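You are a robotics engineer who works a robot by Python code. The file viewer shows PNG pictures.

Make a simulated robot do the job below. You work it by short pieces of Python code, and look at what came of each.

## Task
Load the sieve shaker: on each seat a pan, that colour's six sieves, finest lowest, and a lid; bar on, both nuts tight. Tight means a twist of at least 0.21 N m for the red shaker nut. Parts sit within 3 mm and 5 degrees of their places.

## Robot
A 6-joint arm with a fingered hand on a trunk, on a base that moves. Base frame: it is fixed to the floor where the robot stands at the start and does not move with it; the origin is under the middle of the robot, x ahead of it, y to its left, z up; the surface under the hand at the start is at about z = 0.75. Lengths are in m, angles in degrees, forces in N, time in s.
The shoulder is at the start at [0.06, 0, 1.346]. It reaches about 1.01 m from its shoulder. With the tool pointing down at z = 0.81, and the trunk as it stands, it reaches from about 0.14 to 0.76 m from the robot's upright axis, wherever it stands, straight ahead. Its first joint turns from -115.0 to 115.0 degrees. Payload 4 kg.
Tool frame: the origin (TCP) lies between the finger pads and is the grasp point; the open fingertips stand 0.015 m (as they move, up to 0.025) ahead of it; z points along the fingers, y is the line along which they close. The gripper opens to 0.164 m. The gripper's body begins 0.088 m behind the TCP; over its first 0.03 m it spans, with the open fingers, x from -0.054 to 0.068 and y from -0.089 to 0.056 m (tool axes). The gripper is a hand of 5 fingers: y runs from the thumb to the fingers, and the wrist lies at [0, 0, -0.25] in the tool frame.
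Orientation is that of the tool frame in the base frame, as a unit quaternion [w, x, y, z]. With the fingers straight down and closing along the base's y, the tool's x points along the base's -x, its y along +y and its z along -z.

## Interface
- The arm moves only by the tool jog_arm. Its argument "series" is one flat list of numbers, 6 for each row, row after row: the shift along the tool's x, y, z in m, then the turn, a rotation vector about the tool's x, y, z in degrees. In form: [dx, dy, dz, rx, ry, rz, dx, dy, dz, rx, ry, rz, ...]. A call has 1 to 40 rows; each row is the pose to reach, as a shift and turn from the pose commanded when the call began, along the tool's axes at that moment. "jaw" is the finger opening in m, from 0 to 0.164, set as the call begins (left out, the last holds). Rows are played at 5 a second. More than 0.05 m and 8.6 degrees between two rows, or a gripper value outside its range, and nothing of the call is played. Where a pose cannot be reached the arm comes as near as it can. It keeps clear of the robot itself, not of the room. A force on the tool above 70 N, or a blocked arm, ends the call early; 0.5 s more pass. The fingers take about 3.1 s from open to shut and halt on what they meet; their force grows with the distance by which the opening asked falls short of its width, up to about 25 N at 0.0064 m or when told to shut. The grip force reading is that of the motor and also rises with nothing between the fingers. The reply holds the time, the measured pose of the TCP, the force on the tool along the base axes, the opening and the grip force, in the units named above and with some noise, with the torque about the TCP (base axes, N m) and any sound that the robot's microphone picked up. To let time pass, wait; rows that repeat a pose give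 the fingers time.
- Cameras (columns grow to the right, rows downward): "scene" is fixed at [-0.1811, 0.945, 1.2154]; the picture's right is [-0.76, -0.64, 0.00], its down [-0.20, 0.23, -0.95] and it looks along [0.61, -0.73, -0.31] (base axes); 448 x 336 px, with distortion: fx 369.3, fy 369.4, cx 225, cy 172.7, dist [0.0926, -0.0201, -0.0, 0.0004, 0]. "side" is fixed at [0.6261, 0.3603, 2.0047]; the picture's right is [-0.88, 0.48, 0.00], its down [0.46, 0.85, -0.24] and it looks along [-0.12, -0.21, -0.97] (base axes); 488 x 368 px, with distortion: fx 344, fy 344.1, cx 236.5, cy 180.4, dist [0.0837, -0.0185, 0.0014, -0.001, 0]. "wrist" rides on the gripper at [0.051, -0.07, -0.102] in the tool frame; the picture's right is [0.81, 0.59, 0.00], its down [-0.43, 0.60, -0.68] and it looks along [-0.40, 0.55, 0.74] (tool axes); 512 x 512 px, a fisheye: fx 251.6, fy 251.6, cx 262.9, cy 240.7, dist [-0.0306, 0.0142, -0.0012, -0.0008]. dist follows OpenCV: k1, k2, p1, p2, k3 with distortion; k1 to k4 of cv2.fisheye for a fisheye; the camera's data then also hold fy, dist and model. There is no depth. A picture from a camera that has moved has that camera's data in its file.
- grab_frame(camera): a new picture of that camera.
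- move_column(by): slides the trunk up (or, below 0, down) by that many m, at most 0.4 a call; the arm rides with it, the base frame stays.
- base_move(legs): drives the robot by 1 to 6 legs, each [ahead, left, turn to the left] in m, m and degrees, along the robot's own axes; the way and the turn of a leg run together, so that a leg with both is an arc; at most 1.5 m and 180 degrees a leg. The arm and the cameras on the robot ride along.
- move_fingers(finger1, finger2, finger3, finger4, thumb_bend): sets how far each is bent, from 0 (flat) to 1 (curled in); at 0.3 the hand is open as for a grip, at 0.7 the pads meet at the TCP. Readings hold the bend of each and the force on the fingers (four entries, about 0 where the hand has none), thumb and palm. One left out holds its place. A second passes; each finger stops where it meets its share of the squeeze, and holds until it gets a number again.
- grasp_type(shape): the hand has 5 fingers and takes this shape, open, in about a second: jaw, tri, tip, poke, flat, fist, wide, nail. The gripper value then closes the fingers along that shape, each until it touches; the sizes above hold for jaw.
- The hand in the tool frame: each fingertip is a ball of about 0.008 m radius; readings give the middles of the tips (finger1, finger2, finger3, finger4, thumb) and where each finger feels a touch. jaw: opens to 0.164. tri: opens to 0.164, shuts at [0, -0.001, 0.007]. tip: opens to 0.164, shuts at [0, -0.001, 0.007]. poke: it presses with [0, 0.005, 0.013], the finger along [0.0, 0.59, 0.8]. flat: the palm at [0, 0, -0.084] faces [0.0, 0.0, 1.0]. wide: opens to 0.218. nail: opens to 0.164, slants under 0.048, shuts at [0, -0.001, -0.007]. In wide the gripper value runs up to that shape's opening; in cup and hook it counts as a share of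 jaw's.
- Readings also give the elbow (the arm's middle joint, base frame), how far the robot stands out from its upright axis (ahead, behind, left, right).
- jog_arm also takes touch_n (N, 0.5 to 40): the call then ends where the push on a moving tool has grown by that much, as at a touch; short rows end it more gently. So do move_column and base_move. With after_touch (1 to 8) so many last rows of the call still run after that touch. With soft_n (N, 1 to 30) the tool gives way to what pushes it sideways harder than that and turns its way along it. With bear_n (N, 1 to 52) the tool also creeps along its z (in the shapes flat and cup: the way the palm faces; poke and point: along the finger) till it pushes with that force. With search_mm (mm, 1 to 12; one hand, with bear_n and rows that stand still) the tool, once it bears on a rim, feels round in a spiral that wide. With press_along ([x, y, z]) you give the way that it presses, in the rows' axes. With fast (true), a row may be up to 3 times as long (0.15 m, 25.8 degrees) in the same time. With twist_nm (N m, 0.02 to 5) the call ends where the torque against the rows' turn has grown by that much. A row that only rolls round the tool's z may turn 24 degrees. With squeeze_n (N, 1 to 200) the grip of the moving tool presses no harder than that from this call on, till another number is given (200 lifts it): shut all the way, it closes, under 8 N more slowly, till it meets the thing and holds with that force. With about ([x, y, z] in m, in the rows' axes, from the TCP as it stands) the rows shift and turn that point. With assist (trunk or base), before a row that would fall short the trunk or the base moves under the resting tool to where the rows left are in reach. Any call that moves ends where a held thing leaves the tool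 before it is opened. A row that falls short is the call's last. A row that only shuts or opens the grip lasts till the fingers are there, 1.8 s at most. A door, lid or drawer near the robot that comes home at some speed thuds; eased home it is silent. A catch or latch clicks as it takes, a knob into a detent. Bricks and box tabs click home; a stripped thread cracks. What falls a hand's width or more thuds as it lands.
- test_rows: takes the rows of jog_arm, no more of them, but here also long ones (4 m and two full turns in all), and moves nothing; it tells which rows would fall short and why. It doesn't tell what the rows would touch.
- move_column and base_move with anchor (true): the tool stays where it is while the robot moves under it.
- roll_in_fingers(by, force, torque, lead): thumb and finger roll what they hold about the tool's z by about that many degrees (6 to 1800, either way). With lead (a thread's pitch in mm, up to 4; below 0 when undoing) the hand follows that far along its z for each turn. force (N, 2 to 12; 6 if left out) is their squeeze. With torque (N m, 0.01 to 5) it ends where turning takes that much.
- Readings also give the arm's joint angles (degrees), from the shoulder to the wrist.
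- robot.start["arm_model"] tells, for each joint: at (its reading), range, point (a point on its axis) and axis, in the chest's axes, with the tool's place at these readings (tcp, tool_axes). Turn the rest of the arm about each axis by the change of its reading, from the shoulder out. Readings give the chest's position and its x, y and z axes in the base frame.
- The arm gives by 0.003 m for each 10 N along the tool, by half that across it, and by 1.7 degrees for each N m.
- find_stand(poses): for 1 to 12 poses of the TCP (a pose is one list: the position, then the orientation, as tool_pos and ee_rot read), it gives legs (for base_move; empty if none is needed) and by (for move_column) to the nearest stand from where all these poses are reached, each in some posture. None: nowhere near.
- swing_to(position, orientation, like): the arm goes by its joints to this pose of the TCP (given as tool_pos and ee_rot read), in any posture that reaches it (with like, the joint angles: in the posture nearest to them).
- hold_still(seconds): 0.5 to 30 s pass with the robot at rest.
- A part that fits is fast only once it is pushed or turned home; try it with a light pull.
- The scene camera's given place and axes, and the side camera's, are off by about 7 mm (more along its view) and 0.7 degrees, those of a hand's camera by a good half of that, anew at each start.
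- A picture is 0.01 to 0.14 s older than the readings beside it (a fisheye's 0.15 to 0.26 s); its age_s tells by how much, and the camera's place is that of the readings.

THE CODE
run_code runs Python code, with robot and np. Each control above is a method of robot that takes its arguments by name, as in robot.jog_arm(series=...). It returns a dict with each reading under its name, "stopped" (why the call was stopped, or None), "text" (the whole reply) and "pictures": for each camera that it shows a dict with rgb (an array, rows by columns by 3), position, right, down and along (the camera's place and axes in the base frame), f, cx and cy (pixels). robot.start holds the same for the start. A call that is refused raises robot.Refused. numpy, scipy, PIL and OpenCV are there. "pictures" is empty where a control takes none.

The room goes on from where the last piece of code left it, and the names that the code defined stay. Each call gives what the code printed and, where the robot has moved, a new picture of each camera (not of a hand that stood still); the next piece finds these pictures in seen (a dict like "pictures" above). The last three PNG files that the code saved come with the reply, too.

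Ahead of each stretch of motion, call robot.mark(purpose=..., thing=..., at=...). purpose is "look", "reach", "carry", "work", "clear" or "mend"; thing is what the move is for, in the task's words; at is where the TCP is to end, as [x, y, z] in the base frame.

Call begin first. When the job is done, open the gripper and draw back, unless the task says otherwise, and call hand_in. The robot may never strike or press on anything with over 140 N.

Request:
begin()

```text
The code runs in /workdir/runs/start0.
clock: 0.0
tool_pos: [0.4599, -0.2034, 1.2275]
ee_rot: [0.0, -0.001, 1.0, 0.0]
contact_force: [-0.7, 0.6, -0.5]
moment: [0.0, -0.02, 0.01]
width: 0.1641
finger_force: 0.1
shape: jaw
bend: [0.3, 0.3, 0.3, 0.3, 0.3]
finger forces: [0.0, 0.0, 0.1, 0.0, 0.0, 0.0]
fingertips: [[0.0857, -0.0283, 0.007], [0.0537, 0.0738, 0.0075], [-0.0535, 0.0728, 0.0077], [-0.0848, -0.0281, 0.0077], [0.0, -0.0903, 0.0062]]
joint angles: [27.0, 10.1, 0.0, 116.4, 0.0, 53.5, -117.0]
elbow: [0.1469, -0.0433, 1.6875]
trunk travel left (down, up): [-0.874, 0.116]
robot x, y, heading: [-0.0003, -0.0023, -0.0]
stands out: [0.557, 0.308, 0.308, 0.308]
chest position: [0.0008, -0.0003, 1.346]
chest axes: [[1.0, 0.0, -0.0009], [0.0, 1.0, -0.0002], [0.0009, 0.0002, 1.0]]
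at 0 s; pictures: scene, wrist, side
```

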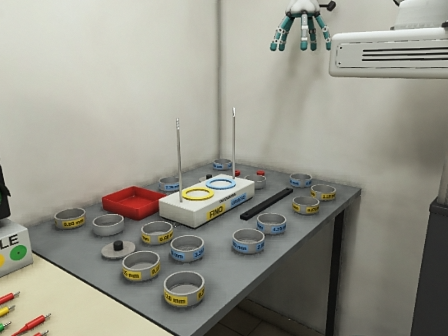

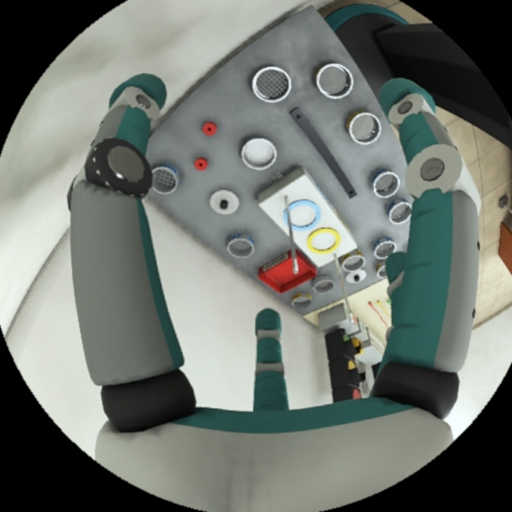

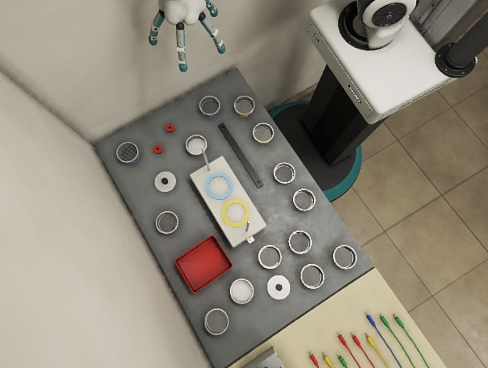

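```python
import numpy as np, cv2, os
from PIL import Image
print(os.getcwd())
print(robot.start.keys())
for k,v in robot.start.items():
    if k!='pictures' and k!='text': print(k, v)
for n,p in robot.start['pictures'].items():
    print(n, {k:(v if k!='rgb' else v.shape) for k,v in p.items()})
def up(rgb,box=None,s=4,name='a.png'):
    im=Image.fromarray(rgb)
    if box is not None: im=im.crop(box)
    im=im.resize((int(im.width*s),int(im.height*s)),Image.LANCZOS)
    im.save(name)
P0=robot.start['pictures']
up(P0['scene']['rgb'],(30,90,380,336),4,'scene0.png')
up(P0['side']['rgb'],(80,50,400,368),4,'side0.png')
up(P0['wrist']['rgb'],(130,0,430,330),4,'wrist0.png')
```

```text
/workdir/runs/start0
dict_keys(['stopped', 'text', 'clock', 'tool_pos', 'ee_rot', 'contact_force', 'moment', 'width', 'finger_force', 'shape', 'bend', 'finger forces', 'fingertips', 'joint angles', 'elbow', 'trunk travel left (down, up)', 'robot x, y, heading', 'stands out', 'chest position', 'chest axes', 'pictures', 'arm_model'])
stopped None
clock 0.0
tool_pos [0.4599, -0.2034, 1.2275]
ee_rot [0.0, -0.001, 1.0, 0.0]
contact_force [-0.7, 0.6, -0.5]
moment [0.0, -0.02, 0.01]
width 0.1641
finger_force 0.1
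shape jaw
bend [0.3, 0.3, 0.3, 0.3, 0.3]
finger forces [0.0, 0.0, 0.1, 0.0, 0.0, 0.0]
fingertips [[0.0857, -0.0283, 0.007], [0.0537, 0.0738, 0.0075], [-0.0535, 0.0728, 0.0077], [-0.0848, -0.0281, 0.0077], [0.0, -0.0903, 0.0062]]
joint angles [27.0, 10.1, 0.0, 116.4, 0.0, 53.5, -117.0]
elbow [0.1469, -0.0433, 1.6875]
trunk travel left (down, up) [-0.874, 0.116]
robot x, y, heading [-0.0003, -0.0023, -0.0]
stands out [0.557, 0.308, 0.308, 0.308]
chest position [0.0008, -0.0003, 1.346]
chest axes [[1.0, 0.0, -0.0009], [0.0, 1.0, -0.0002], [0.0009, 0.0002, 1.0]]
arm_model {'at': [27.02, 10.06, 0.0, 116.41, -0.01, 53.53, -117.02], 'range': [[-112.0, 112.0], [-18.0, 155.0], [0.0, 0.0], [2.0, 147.0], [-164.0, 164.0], [-81.0, 81.0], [-172.0, 172.0]], 'point': [[0.0588, -0.0003, -0.0996], [0.0588, -0.0003, 0.0004], [0.0751, -0.0087, 0.1046], [0.1475, -0.0458, 0.341], [0.2608, -0.1035, 0.2955], [0.4579, -0.2039, 0.1323], [0.458, -0.2039, 0.0623]], 'axis': [[0.0009, 0.0002, -1.0], [0.4544, 0.8908, 0.0006], [0.0, 0.0, 0.0], [0.4544, 0.8908, 0.0006], [0.7169, -0.3653, -0.5938], [0.4543, 0.8909, 0.0005], [0.0009, 0.0001, -1.0]], 'slides': [False, False, False, False, False, False, False], 'tcp': [0.4581, -0.2039, -0.1177], 'tool_axes': [[-1.0, 0.0, -0.0009], [0.0, 1.0, 0.0001], [0.0009, 0.0001, -1.0]]}
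scene {'position': array([-0.1811,  0.945 ,  1.2154]), 'right': array([-0.7649, -0.6441,  0.    ]), 'down': array([-0.1977,  0.2348, -0.9517]), 'along': array([ 0.613, -0.728, -0.307]), 'f': 369.3, 'cx': 225.0, 'cy': 172.7, 'fy': 369.4, 'dist': array([ 0.0926, -0.0201, -0.    ,  0.0004,  0.    ]), 'model': 'radial', 'age_s': 0.038, 'rgb': (336, 448, 3)}
wrist {'position': array([ 0.4093, -0.2722,  1.3295]), 'right': array([-8.089e-01,  5.880e-01, -1.000e-04]), 'down': array([0.4323, 0.5949, 0.6777]), 'along': array([ 0.3986,  0.5481, -0.7354]), 'f': 251.6, 'cx': 262.9, 'cy': 240.7, 'fy': 251.6, 'dist': array([-0.0306,  0.0142, -0.0012, -0.0008]), 'model': 'fisheye', 'age_s': 0.155, 'rgb': (512, 512, 3)}
side {'position': array([0.6261, 0.3603, 2.0047]), 'right': array([-0.8789,  0.4771,  0.    ]), 'down': array([ 0.4629,  0.8527, -0.2421]), 'along': array([-0.1155, -0.2128, -0.9703]), 'f': 344.0, 'cx': 236.5, 'cy': 180.4, 'fy': 344.1, 'dist': array([ 0.0837, -0.0185,  0.0014, -0.001 ,  0.    ]), 'model': 'radial', 'age_s': 0.046, 'rgb': (368, 488, 3)}
at 0 s; pictures: scene0.png, side0.png, wrist0.png
```

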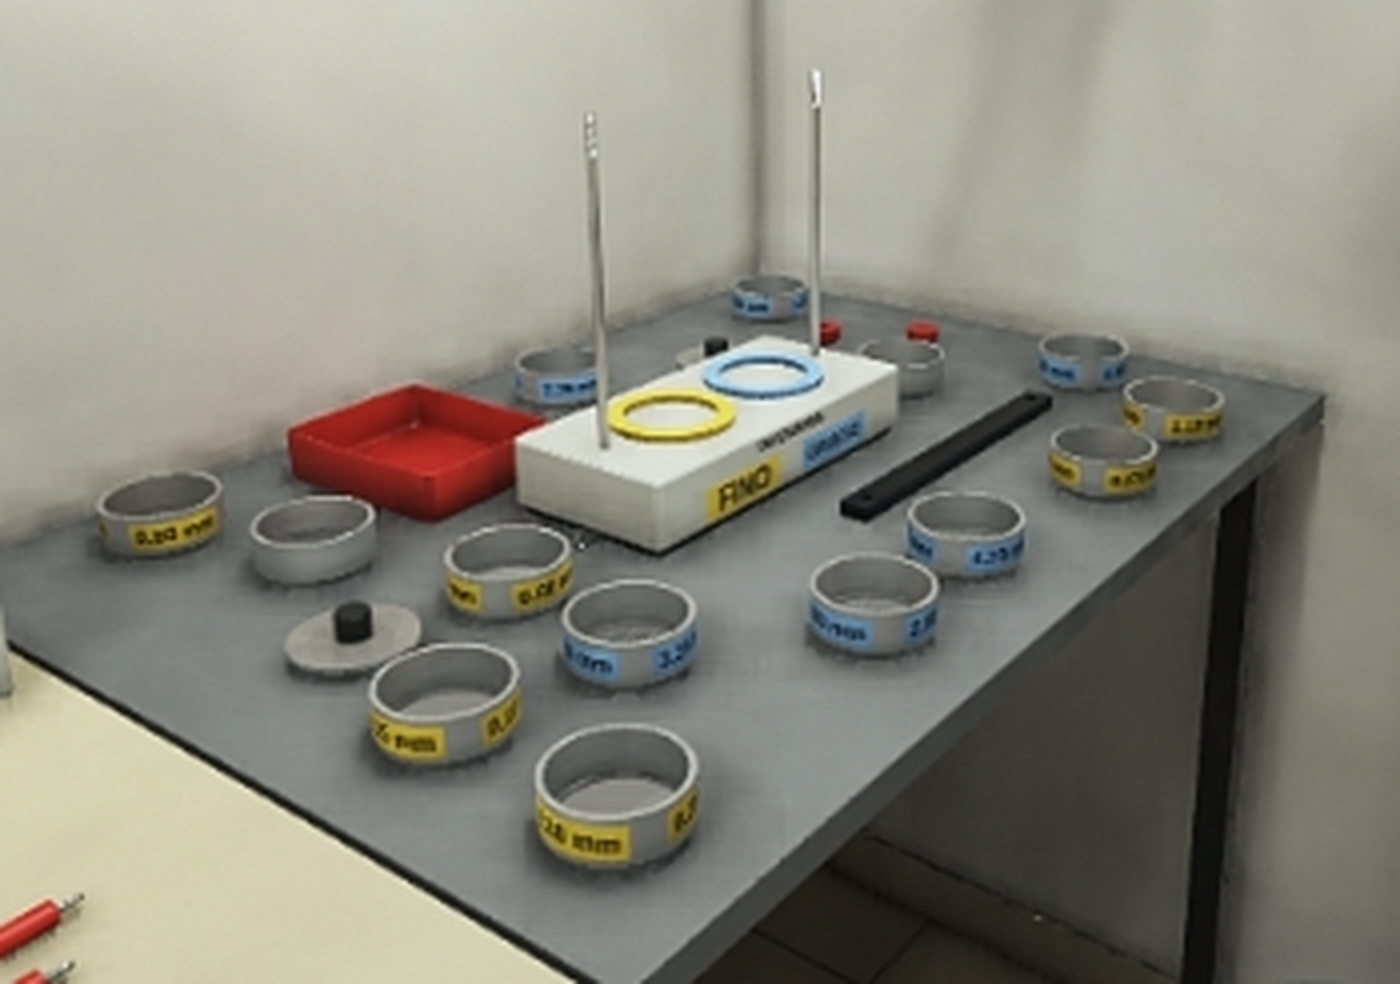

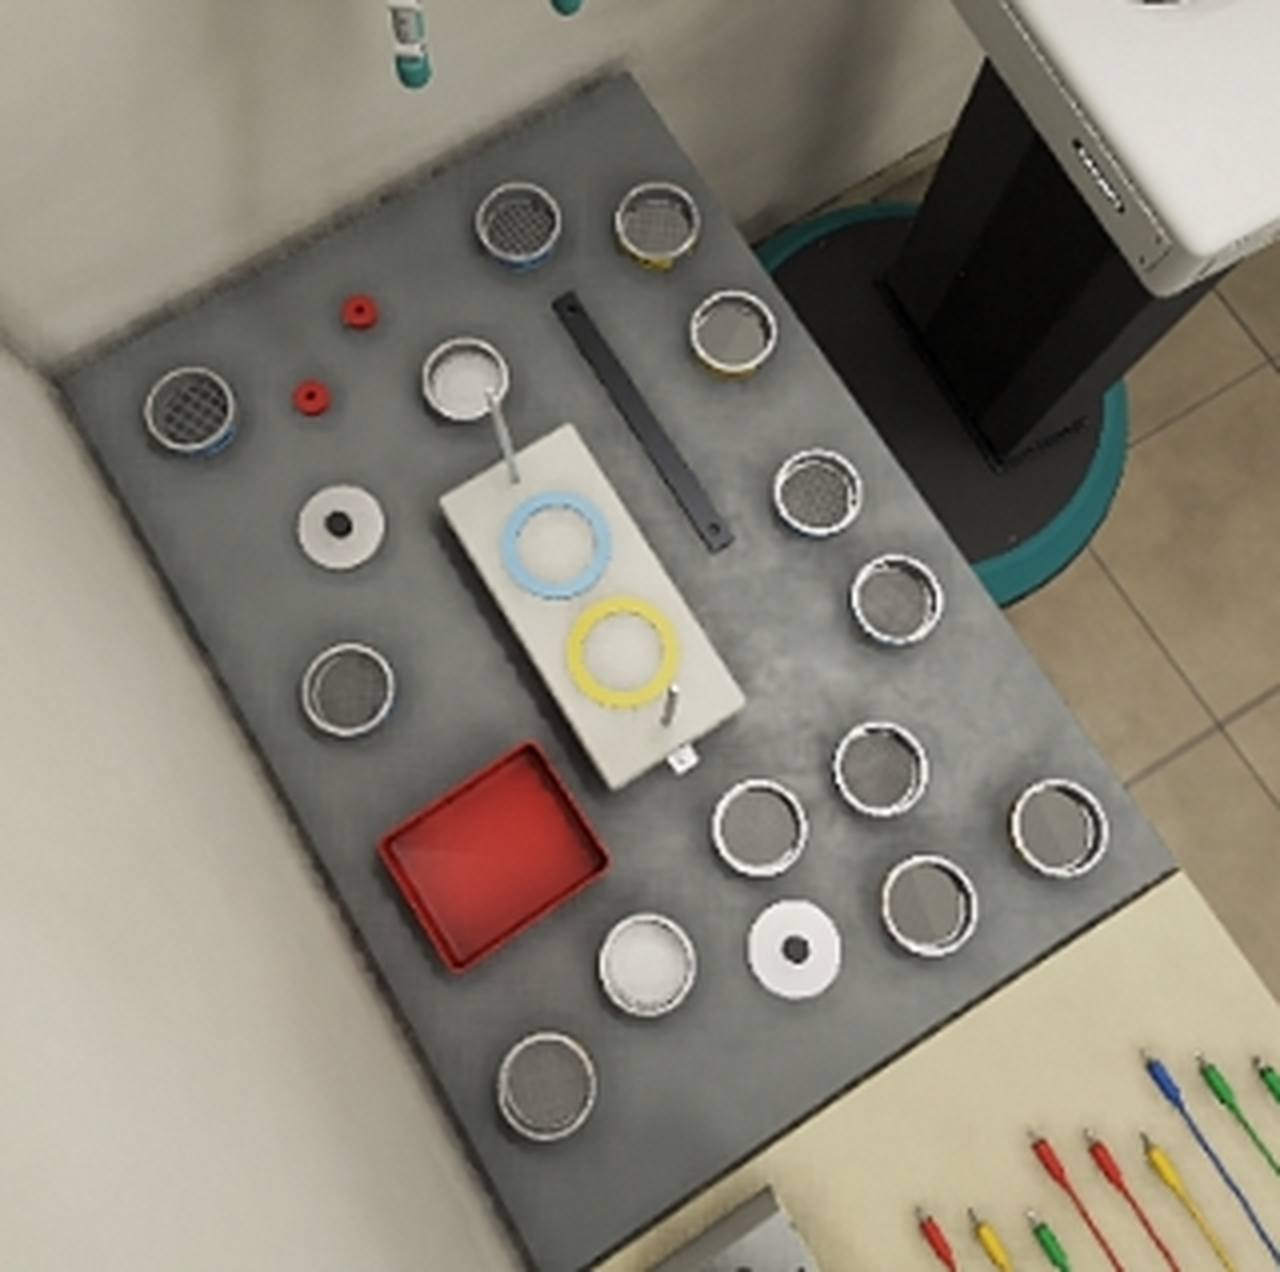

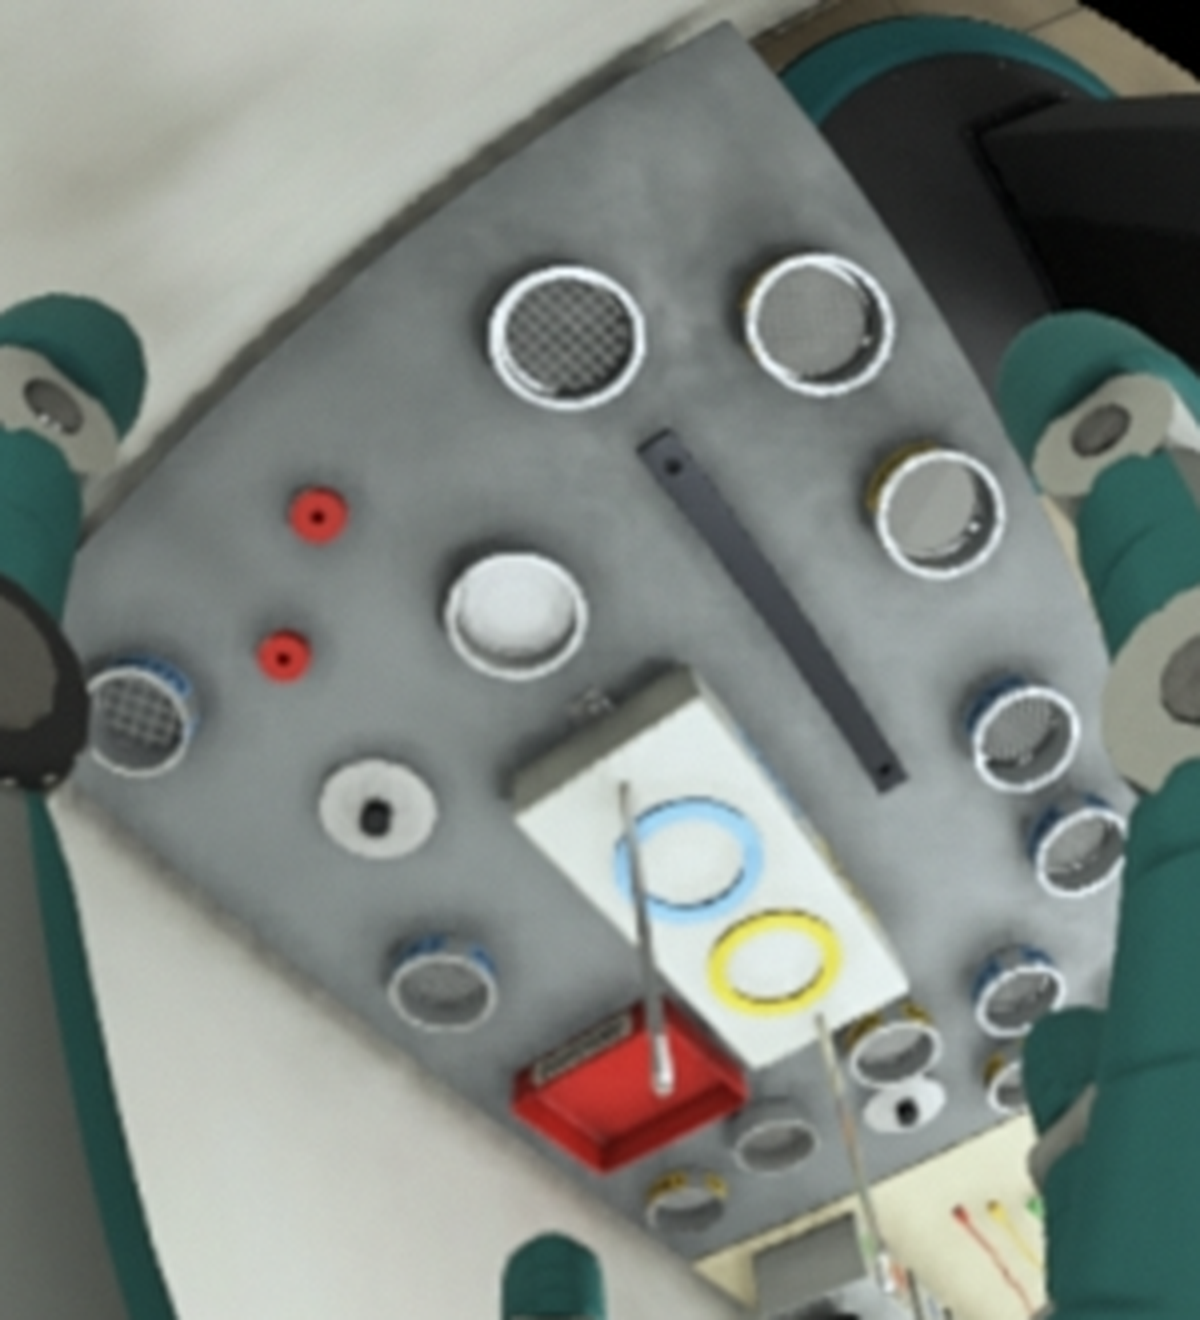

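```python
import time
def avg(cam,n=12):
    fr=[]
    for i in range(n):
        r=robot.grab_frame(camera=cam)
        p=r['pictures'][cam]
        fr.append(p['rgb'].astype(np.float32))
    p=dict(p); p['frames']=fr
    p['f32']=np.mean(fr,0)
    p['rgb']=np.clip(p['f32']+0.5,0,255).astype(np.uint8)
    print(cam, np.std(fr,0).mean(), r.get('clock'))
    return p
t=time.time()
A0={c:avg(c) for c in ['scene','side','wrist']}
print(time.time()-t)
up(A0['scene']['rgb'],(40,195,220,320),8,'a.png')
up(A0['scene']['rgb'],(140,145,350,265),7,'b.png')
```

```text
scene 0.71717024 None
side 0.7169243 None
wrist 4.678971 None
17.283278942108154
at 0 s; pictures: a.png, b.png
```

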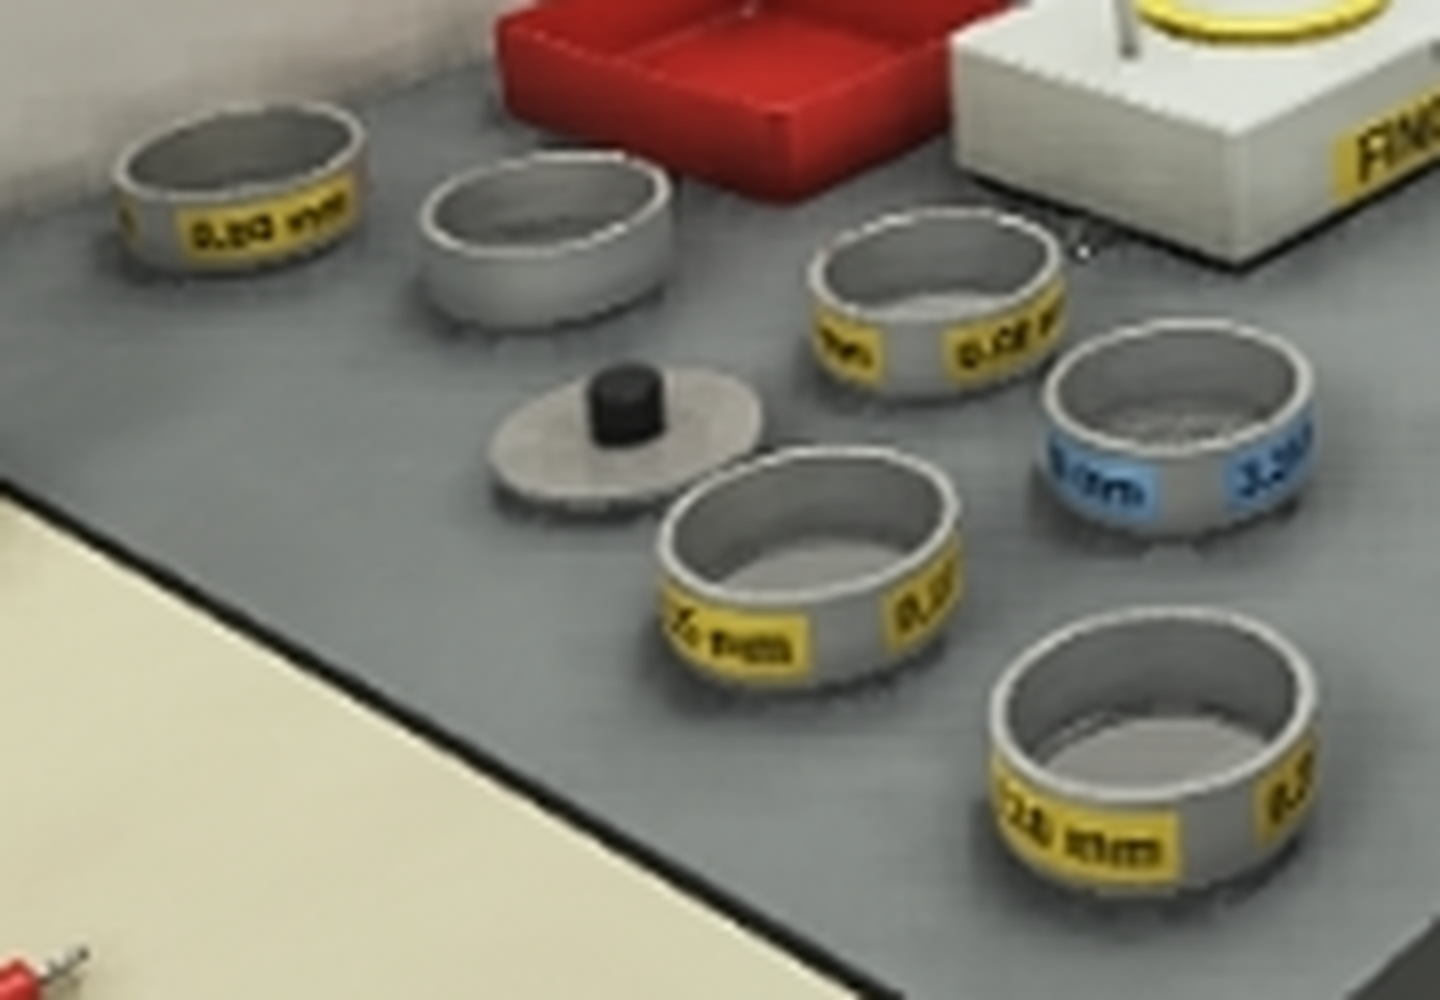

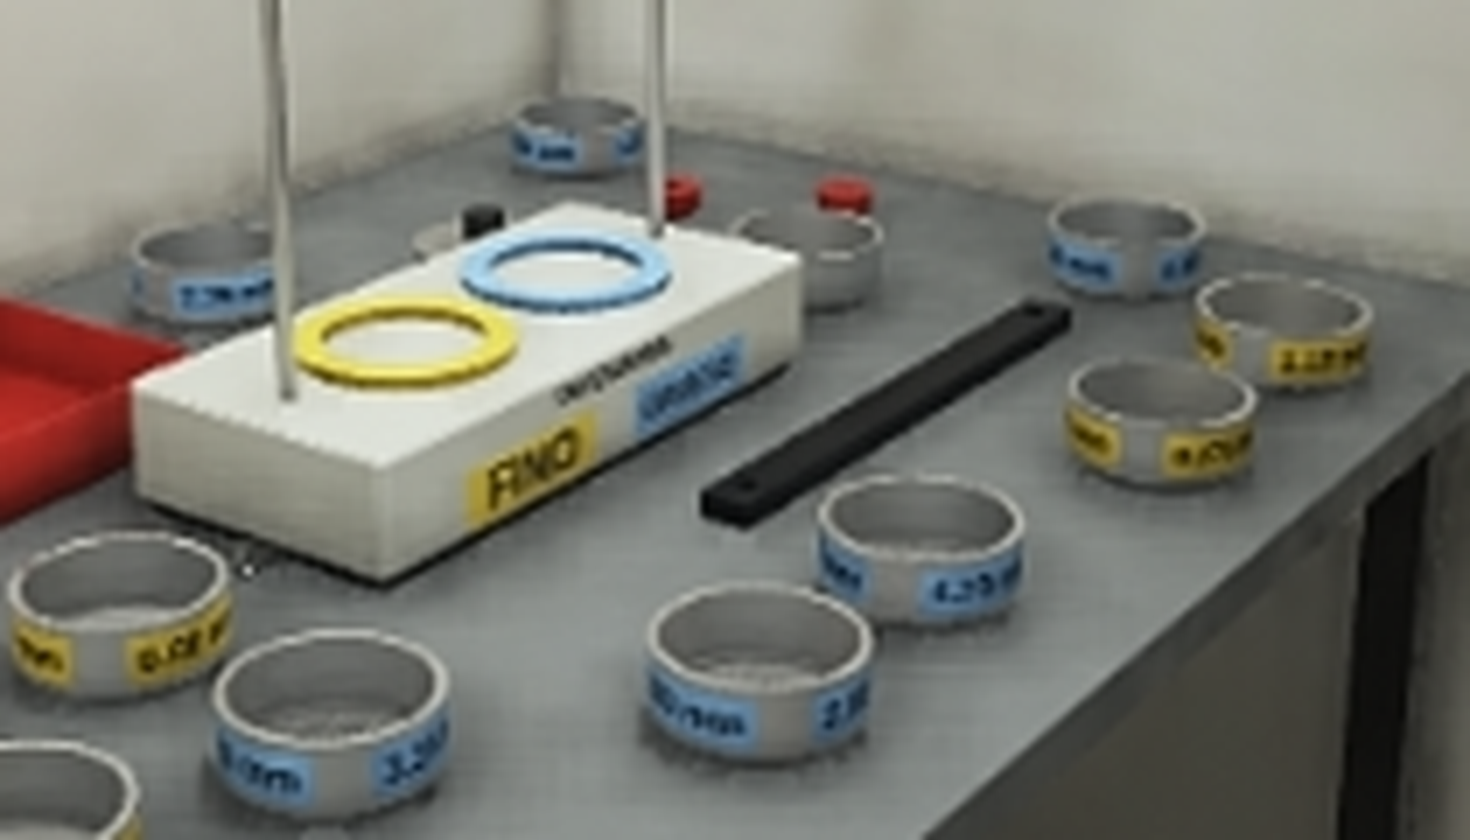

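```python
from scipy.spatial.transform import Rotation as Rot
from scipy.optimize import least_squares
from scipy.ndimage import map_coordinates, gaussian_filter
np.set_printoptions(precision=4,suppress=True,linewidth=160)
def camR(p):
    M=np.array([p['right'],p['down'],p['along']],float).T
    U,S,Vt=np.linalg.svd(M); return U@Vt
def mk(p,d=None):
    c=dict(p); c['R']=camR(p); c['C']=np.array(p['position'],float)
    if d is not None:
        c['C']=c['C']+c['R']@d[:3]; c['R']=c['R']@Rot.from_rotvec(d[3:6]).as_matrix()
    return c
def proj(c,X):
    X=np.atleast_2d(np.asarray(X,float)); Y=(X-c['C'])@c['R']; k=c['dist']
    if c['model']=='fisheye':
        r=np.hypot(Y[:,0],Y[:,1])+1e-12; th=np.arctan2(r,Y[:,2]); t2=th*th
        td=th*(1+k[0]*t2+k[1]*t2**2+k[2]*t2**3+k[3]*t2**4)
        return np.c_[c['f']*td*Y[:,0]/r+c['cx'],c['fy']*td*Y[:,1]/r+c['cy']]
    x=Y[:,0]/Y[:,2]; y=Y[:,1]/Y[:,2]; r2=x*x+y*y; g=1+k[0]*r2+k[1]*r2**2+k[4]*r2**3
    xd=x*g+2*k[2]*x*y+k[3]*(r2+2*x*x); yd=y*g+k[2]*(r2+2*y*y)+2*k[3]*x*y
    return np.c_[c['f']*xd+c['cx'],c['fy']*yd+c['cy']]
def ray(c,uv):
    uv=np.atleast_2d(np.asarray(uv,float)); k=c['dist']
    xd=(uv[:,0]-c['cx'])/c['f']; yd=(uv[:,1]-c['cy'])/c['fy']
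    if c['model']=='fisheye':
        td=np.hypot(xd,yd)+1e-12; th=td.copy()
        for i in range(20):
            t2=th*th; th=td/(1+k[0]*t2+k[1]*t2**2+k[2]*t2**3+k[3]*t2**4)
        D=np.c_[np.sin(th)*xd/td,np.sin(th)*yd/td,np.cos(th)]
    else:
        x=xd.copy(); y=yd.copy()
        for i in range(30):
            r2=x*x+y*y; g=1+k[0]*r2+k[1]*r2**2+k[4]*r2**3
            x=(xd-2*k[2]*x*y-k[3]*(r2+2*x*x))/g; y=(yd-k[2]*(r2+2*y*y)-2*k[3]*x*y)/g
        D=np.c_[x,y,np.ones_like(x)]; D/=np.linalg.norm(D,axis=1)[:,None]
    return D@c['R'].T
def onz(c,uv,z):
    D=ray(c,uv); t=(z-c['C'][2])/D[:,2]; return c['C']+D*t[:,None]
def tri(obs):
    A=np.zeros((3,3)); b=np.zeros(3)
    for c,uv in obs:
        d=ray(c,uv)[0]; M=np.eye(3)-np.outer(d,d); A+=M; b+=M@c['C']
    X=np.linalg.solve(A,b)
    return X,[ (proj(c,X)[0]-np.array(uv)).round(1) for c,uv in obs]
CS,CD,CW=mk(A0['scene']),mk(A0['side']),mk(A0['wrist'])
fs=lambda u,v:(30+u/4-.5,90+v/4-.5)
fd=lambda u,v:(80+u/4-.5,50+v/4-.5)
fw=lambda u,v:(130+u/4-.5,v/4-.5)
obs={'B_a':[(1083,347),(517,222),(567,337)],'Y_a':[(1173,392),(656,221),(819,324)],'Y_b':[(1104,440),(732,331),(939,513)],
'B_b':[(770,286),(190,408),(137,720)],'PanR':[(902,351),(465,378),(516,615)],'B_c':[(967,513),(817,492),(1026,737)],
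'B_d':[(874,577),(897,600),(1081,850)],'B_e':[(559,360),(349,688),(442,990)],'B_f':[(629,605),(880,768),(1019,998)],
'Y_c':[(508,547),(759,828),(894,1052)],'Y_d':[(616,762),(1058,828),None],'Y_e':[(445,676),(929,905),None],
'PanL':[(313,517),(647,964),(775,1140)],'Y_f':[(160,493),(547,1085),(686,1207)],
'LidR':[(716,342),(339,523),(376,821)],'LidL':[(352,610),(796,950),(907,1113)],
'Nut1':[(922,328),(359,310),(318,516)],'Nut2':[(824,326),(311,396),(283,658)],
'SeatB':[(763,372),(556,544),(689,860)],'SeatY':[(671,412),(622,652),(775,963)],
'RodBtop':[(815,70),(492,393),(663,1088)],'RodYtop':[(590,114),(674,688),(886,1285)],
'RodBbot':[(815,354),(515,482),(623,785)],'RodYbot':[(604,447),(666,724),(820,1016)],
'H1':[(1032,400),(570,309),(673,466)],'H2':[(866,496),(713,528),(884,770)]}
X0={}
for n,(a,b,c) in obs.items():
    o=[(CS,fs(*a)),(CD,fd(*b))]+([(CW,fw(*c))] if c else [])
    X,e=tri(o); X0[n]=X; print(n,X,*e)
```

```text
B_a [ 0.4334 -0.2142  0.7901] [ 0.7 -0.5] [0.4 1. ] [-1.1 -0.4]
Y_a [ 0.3166 -0.1514  0.792 ] [ 0.4 -0.6] [0.3 0.9] [-0.6 -0.9]
Y_b [ 0.3085 -0.02    0.7916] [ 0.5 -0.6] [-0.   0.9] [-0.1 -0.7]
B_b [ 0.7854 -0.1907  0.7871] [ 1.1 -0.3] [0.2 1.5] [-0.8  0.2]
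PanR [ 0.5503 -0.0973  0.7908] [ 0.9 -0.5] [0.  1.1] [-0.5 -0.3]
B_c [0.3172 0.1536 0.7896] [ 0.8 -0.8] [0.1 1.1] [-0.2 -0.7]
B_d [0.307  0.273  0.7903] [ 1.  -0.5] [-0.5  1. ] [ 0.4 -0.3]
B_e [0.7728 0.112  0.7875] [ 1.7 -0.4] [-0.6  1.8] [ 0.3 -0.2]
B_f [0.3977 0.3938 0.7901] [ 1.6 -0.8] [-0.4  1.6] [ 0.4 -0.5]
Y_c [0.5147 0.388  0.7889] [ 1.7 -0.5] [-0.4  1.6] [ 0.3 -0.3]
Y_d [0.2888 0.5076 0.7874] [ 2.3 -0.4] [-0.2  1.3]
Y_e [0.4188 0.5105 0.7871] [ 2.4 -0.3] [-0.1  1.6]
PanL [0.6528 0.4388 0.7859] [2.3 0. ] [-0.6  1.8] [0.4 0.1]
Y_f [0.77   0.4819 0.7861] [ 2.5 -0.2] [-0.8  2.3] [ 0.6 -0.2]
LidR [ 0.7151 -0.0303  0.7808] [ 1.3 -0.3] [-0.3  1.4] [-0.1 -0.1]
LidL [0.5364 0.4899 0.779 ] [ 2.1 -0.6] [-0.3  1.9] [ 0.3 -0.4]
Nut1 [ 0.6069 -0.212   0.773 ] [ 1.  -0.4] [0.1 1.3] [-0.7 -0.1]
Nut2 [ 0.6852 -0.1559  0.7726] [ 1.2 -0.4] [-0.2  1.4] [-0.3 -0.2]
SeatB [0.5525 0.0909 0.8207] [ 1.4 -0.5] [-0.1  1.4] [-0.3 -0.2]
SeatY [0.5469 0.2032 0.8208] [ 1.4 -0.6] [-0.   1.5] [-0.2 -0.4]
RodBtop [0.5561 0.0222 1.0546] [ 1.4 -0.4] [-0.3  1.5] [-0.3  0. ]
RodYtop [0.5437 0.2734 1.0515] [2.1 0. ] [-0.3  1.8] [-0.2  0.4]
RodBbot [0.557  0.0211 0.8169] [ 0.8 -0.5] [0. 1.] [-0.3 -0.4]
RodYbot [0.5431 0.2756 0.8169] [ 1.4 -0.8] [0.  1.6] [-0.1 -0.7]
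H1 [ 0.4279 -0.118   0.7688] [ 0.6 -0.9] [0.4 1.5] [-0.9 -1.2]
H2 [0.4149 0.1361 0.7692] [ 1.1 -1.2] [0.  1.7] [-0.2 -1.2]
at 0 s; pictures: none, as the robot has not moved
```

```python
def gray(p):
    return (p['f32'] if 'f32' in p else p['rgb'].astype(np.float32)).mean(2)
def samp(img,uv,order=3):
    return map_coordinates(img,[uv[...,1].ravel(),uv[...,0].ravel()],order=order,mode='nearest').reshape(uv.shape[:-1])
def circ(x,y,z,R,n=72,a=None):
    a=np.linspace(0,2*np.pi,n,endpoint=False) if a is None else a
    return np.c_[x+R*np.cos(a),y+R*np.sin(a),np.full(len(a),z)]
def ridge(c,img,x,y,z,R,w=2.5,n=72,minc=12):
    U=proj(c,circ(x,y,z,R,n)); T=np.roll(U,-1,0)-np.roll(U,1,0); T/=np.linalg.norm(T,axis=1)[:,None]
    N=np.c_[T[:,1],-T[:,0]]; s=np.arange(-w-1.5,w+1.51,0.1)
    V=samp(img,U[:,None,:]+N[:,None,:]*s[None,:,None])
    out=[]
    for i in range(n):
        v=V[i]; j=15+np.argmax(v[15:-15])
        if j<=15 or j>=len(s)-16: continue
        if v[j]-max(v[:j].min(),v[j:].min())<minc: continue
        out.append(U[i]+N[i]*s[j])
    return np.array(out).reshape(-1,2)
def cres(c,pts,x,y,z,R):
    # px distance of the points from the projected circle
    Q=onz(c,pts,z); a=np.arctan2(Q[:,1]-y,Q[:,0]-x)
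    for it in range(3):
        U=proj(c,circ(x,y,z,R,a=a)); T=(proj(c,circ(x,y,z,R,a=a+1e-3))-U)/1e-3
        a=a+np.clip(((pts-U)*T).sum(1)/(T*T).sum(1),-.3,.3)
    U=proj(c,circ(x,y,z,R,a=a)); T=(proj(c,circ(x,y,z,R,a=a+1e-3))-U); T/=np.linalg.norm(T,axis=1)[:,None]
    return (pts-U)[:,0]*T[:,1]-(pts-U)[:,1]*T[:,0]
names=[n for n in obs if n[:2] in('B_','Y_','Pa')]
cams={'scene':CS,'side':CD,'wrist':CW}; ff={'scene':fs,'side':fd,'wrist':fw}
G={k:gaussian_filter(gray(A0[k]),0.4) for k in cams}
RP={}
for n in names:
    for ci,k in enumerate(cams):
        if obs[n][ci] is None: continue
        c=cams[k]; x,y,z=onz(c,ff[k](*obs[n][ci]),0.789)[0]; R=0.039
        for it in range(3):
            pts=ridge(c,G[k],x,y,z,R,w=2.2 if it==0 else 1.2)
            if len(pts)<15: break
            s=least_squares(lambda p:cres(c,pts,p[0],p[1],z,p[2]),[x,y,R],loss='soft_l1',f_scale=0.3,x_scale=1e-3)
            x,y,R=s.x
        if len(pts)>=15:
            RP[n,k]=pts; print(n,k,len(pts),np.round([x,y,R],4),round(np.median(abs(s.fun)),2))
```

```text
B_a scene 37 [ 0.4329 -0.2095  0.0381] 0.17
B_a side 72 [ 0.4307 -0.2188  0.0376] 0.1
B_a wrist 72 [ 0.4323 -0.2105  0.0372] 0.1
Y_a scene 59 [ 0.315  -0.1466  0.0381] 0.11
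Y_a side 72 [ 0.3131 -0.156   0.0374] 0.09
Y_a wrist 72 [ 0.3148 -0.147   0.0374] 0.1
Y_b scene 46 [ 0.3071 -0.0139  0.0378] 0.1
Y_b side 72 [ 0.3044 -0.0235  0.0375] 0.1
Y_b wrist 72 [ 0.3071 -0.0139  0.0376] 0.02
B_b scene 25 [ 0.7863 -0.1881  0.0443] 0.26
B_b side 72 [ 0.7838 -0.1951  0.0375] 0.09
B_b wrist 58 [ 0.7872 -0.1895  0.0379] 0.1
PanR scene 45 [ 0.5502 -0.0889  0.0379] 0.12
PanR side 62 [ 0.548  -0.1019  0.0369] 0.1
PanR wrist 58 [ 0.5515 -0.0933  0.0371] 0.09
B_c scene 66 [0.315  0.1614 0.0378] 0.1
B_c side 72 [0.3136 0.1502 0.0374] 0.09
B_c wrist 72 [0.3174 0.1605 0.0377] 0.09
B_d scene 72 [0.3045 0.2808 0.0378] 0.1
B_d side 72 [0.3023 0.2695 0.0374] 0.1
B_d wrist 68 [0.3071 0.2813 0.0378] 0.1
B_e scene 29 [0.7676 0.1242 0.0375] 0.21
B_e side 72 [0.769  0.1081 0.0374] 0.1
B_e wrist 71 [0.7758 0.1162 0.038 ] 0.1
B_f scene 72 [0.3931 0.4032 0.0376] 0.1
B_f side 72 [0.3923 0.3905 0.0375] 0.1
B_f wrist 66 [0.3981 0.403  0.038 ] 0.09
Y_c scene 70 [0.5105 0.3973 0.0374] 0.11
Y_c side 72 [0.5094 0.384  0.0372] 0.09
Y_c wrist 61 [0.5164 0.3965 0.0382] 0.1
Y_d scene 72 [0.2852 0.5169 0.0376] 0.09
Y_d side 72 [0.284  0.5046 0.0376] 0.1
Y_e scene 72 [0.4157 0.5194 0.0374] 0.1
Y_e side 72 [0.4152 0.5065 0.0375] 0.09
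PanL scene 72 [0.6464 0.4499 0.0373] 0.1
PanL side 71 [0.648  0.4353 0.0373] 0.1
PanL wrist 36 [0.655  0.4495 0.0399] 0.09
Y_f scene 51 [0.7636 0.4918 0.0377] 0.1
Y_f side 72 [0.7647 0.4777 0.0374] 0.1
Y_f wrist 24 [0.774  0.493  0.0399] 0.23
at 0 s; pictures: none, as the robot has not moved
```

```python
keys=[k for k in RP if not(k in [('B_b','scene'),('Y_f','wrist'),('PanL','wrist'),('B_e','scene')])]
def unpack(p):
    d={k:p[6*i:6*i+6] for i,k in enumerate(['scene','side','wrist'])}
    return d,p[18],p[19],p[20],p[21:].reshape(-1,2)
def f(p):
    d,z,zp,R,xy=unpack(p); cc={k:mk(A0[k],d[k]) for k in d}; r=[]
    for n,k in keys:
        i=names.index(n); r.append(cres(cc[k],RP[n,k],xy[i,0],xy[i,1],zp if n[0]=='P' else z,R)/0.4)
    for k in d:
        s=1 if k!='wrist' else .55
        r.append(d[k][:3]/(s*np.array([.004,.004,.006]))); r.append(d[k][3:]/(s*np.radians(.45)))
    return np.concatenate(r)
p0=np.r_[np.zeros(18),.789,.789,.0375,np.array([X0[n][:2] for n in names]).ravel()]
s=least_squares(f,p0,loss='soft_l1',x_scale=1e-3)
d0,z,zp,R,xy=unpack(s.x)
cov=np.linalg.inv(s.jac.T@s.jac); sd=np.sqrt(np.diag(cov))
for k in d0: print(k,d0[k][:3],np.degrees(d0[k][3:]))
print(z,zp,R,sd[18:23],np.median(abs(s.fun))*.4)
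POS={n:xy[i] for i,n in enumerate(names)}
for n in names: print(n,POS[n])
CS,CD,CW=[mk(A0[k],d0[k]) for k in ['scene','side','wrist']]
for n,(a,b,c) in obs.items():
    if n in names: continue
    o=[(CS,fs(*a)),(CD,fd(*b))]+([(CW,fw(*c))] if c else [])
    X,e=tri(o); X0[n]=X; print(n,X,*e)
def ortho(c,z,x0,x1,y0,y1,res,img=None):
    xs=np.arange(x1,x0,-res); ys=np.arange(y1,y0,-res)
    Y,X=np.meshgrid(ys,xs); U=proj(c,np.c_[X.ravel(),Y.ravel(),np.full(X.size,z)]).reshape(X.shape+(2,)).astype(np.float32)
    return cv2.remap(c['rgb'] if img is None else img,U[...,0],U[...,1],cv2.INTER_CUBIC)
def grid(im,x0,x1,y0,y1,res,step=.1):
    im=im.copy()
    for x in np.arange(np.ceil(x0/step)*step,x1,step):
        r=int(round((x1-x)/res)); cv2.line(im,(0,r),(im.shape[1],r),(255,0,255),1); cv2.putText(im,'%.3f'%x,(2,r-2),0,.45,(255,0,255),1)
    for y in np.arange(np.ceil(y0/step)*step,y1,step):
        r=int(round((y1-y)/res)); cv2.line(im,(r,0),(r,im.shape[0]),(255,0,255),1); cv2.putText(im,'%.3f'%y,(r+2,12),0,.45,(255,0,255),1)
    return im
B=(.2,.9,-.45,.7,.0008)
Image.fromarray(grid(ortho(CD,.755,*B),*B)).save('a.png')
```

```text
scene [0.0008 0.0001 0.0045] [0.0627 0.247  0.3037]
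side [ 0.001   0.0029 -0.0028] [-0.0763  0.0619  0.3104]
wrist [-0.     -0.0003 -0.0006] [ 0.3985  0.1212 -0.0412]
0.788669462780892 0.7881944567850929 0.03751665120596194 [0.003  0.003  0.0002 0.0022 0.0023] 0.09288073394458257
B_a [ 0.4291 -0.2137]
Y_a [ 0.3114 -0.1502]
Y_b [ 0.3037 -0.0174]
B_b [ 0.7828 -0.1921]
PanR [ 0.5478 -0.0968]
B_c [0.3136 0.1563]
B_d [0.3034 0.276 ]
B_e [0.7698 0.1115]
B_f [0.3938 0.3966]
Y_c [0.5114 0.3896]
Y_d [0.2861 0.5114]
Y_e [0.4173 0.5126]
PanL [0.6502 0.4402]
Y_f [0.7675 0.4819]
LidR [ 0.712  -0.0318  0.7802] [0.3 0.4] [-0.1 -0.2] [-0.   0.7]
LidL [0.5349 0.4891 0.7782] [0.5 1.1] [-0.3 -0.5] [-0.  1.]
Nut1 [ 0.6035 -0.2132  0.772 ] [0.2 0.1] [0. 0.] [-0.2  0.3]
Nut2 [ 0.6818 -0.1573  0.772 ] [0.3 0.1] [-0.1  0. ] [0.  0.4]
SeatB [0.5498 0.0903 0.8194] [0.3 0.4] [-0.1 -0.2] [-0.2  0.8]
SeatY [0.5445 0.2027 0.8196] [0.2 0.5] [ 0.  -0.3] [-0.2  0.7]
RodBtop [0.5532 0.0217 1.053 ] [0.  0.2] [-0.2 -0.1] [0.4 0.3]
RodYtop [0.5413 0.2733 1.0499] [0.4 1.1] [-0.1 -0.3] [-0.   1.2]
RodBbot [0.5541 0.0204 0.8157] [-0.2  0.4] [ 0.  -0.5] [-0.   0.5]
RodYbot [0.5409 0.2751 0.8158] [0.1 0.4] [ 0.1 -0.3] [-0.2  0.5]
H1 [ 0.4247 -0.1185  0.7669] [-0.1 -0.2] [0.3 0.2] [-0.3 -0.3]
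H2 [0.4123 0.1363 0.7677] [ 0.2 -0. ] [-0.   0.1] [-0.  0.]
at 0 s; pictures: a.png
```

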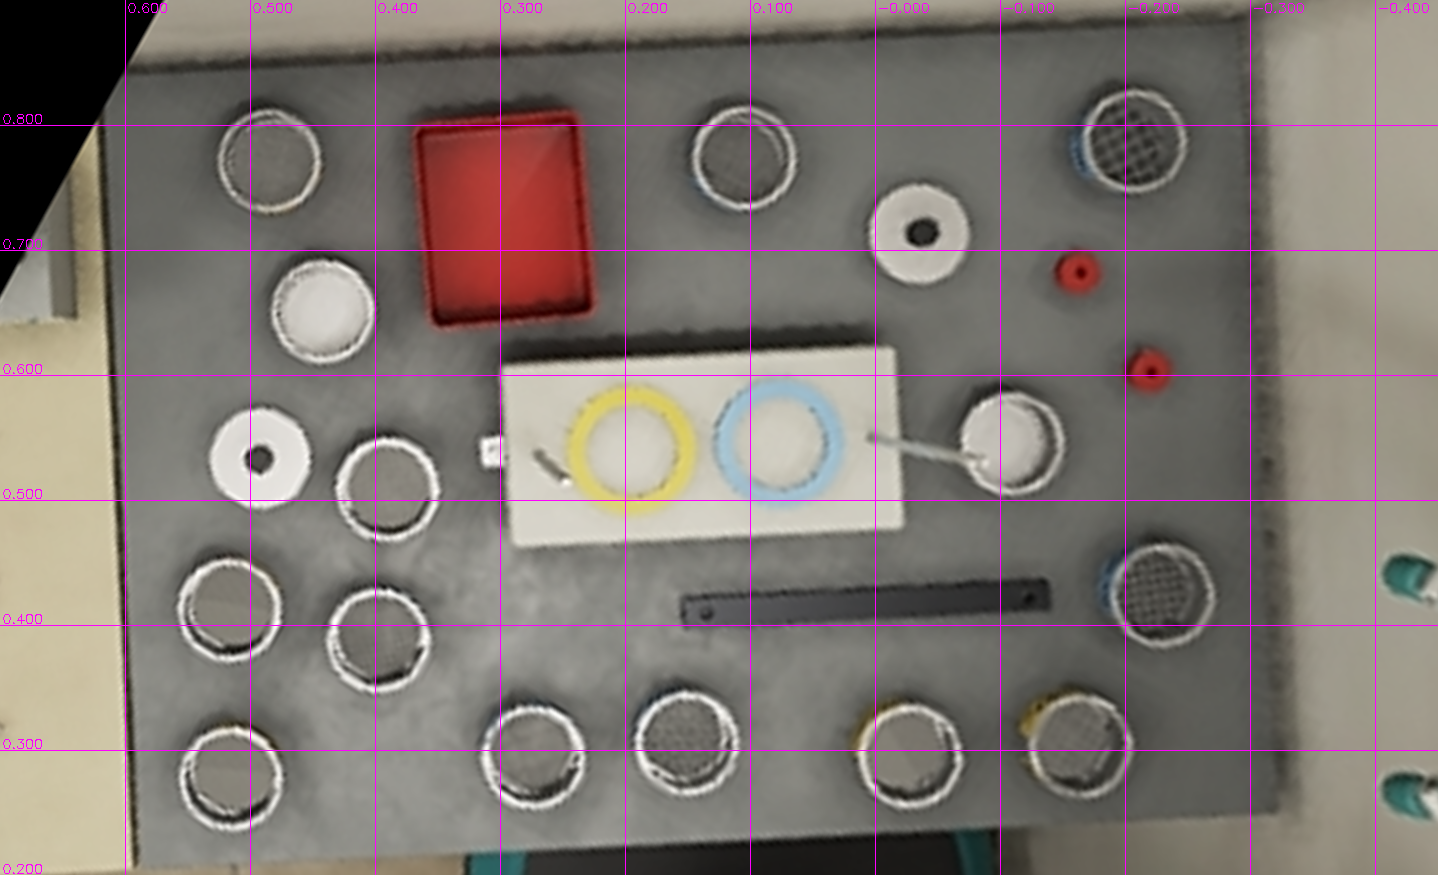

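```python
up(A0['scene']['rgb'],(255,0,350,65),14,'a.png')
up(A0['side']['rgb'],(230,0,488,230),5,'b.png')
up(A0['scene']['rgb'],(200,0,448,336),4,'c.png')
```

```text
at 0 s; pictures: a.png, b.png, c.png
```

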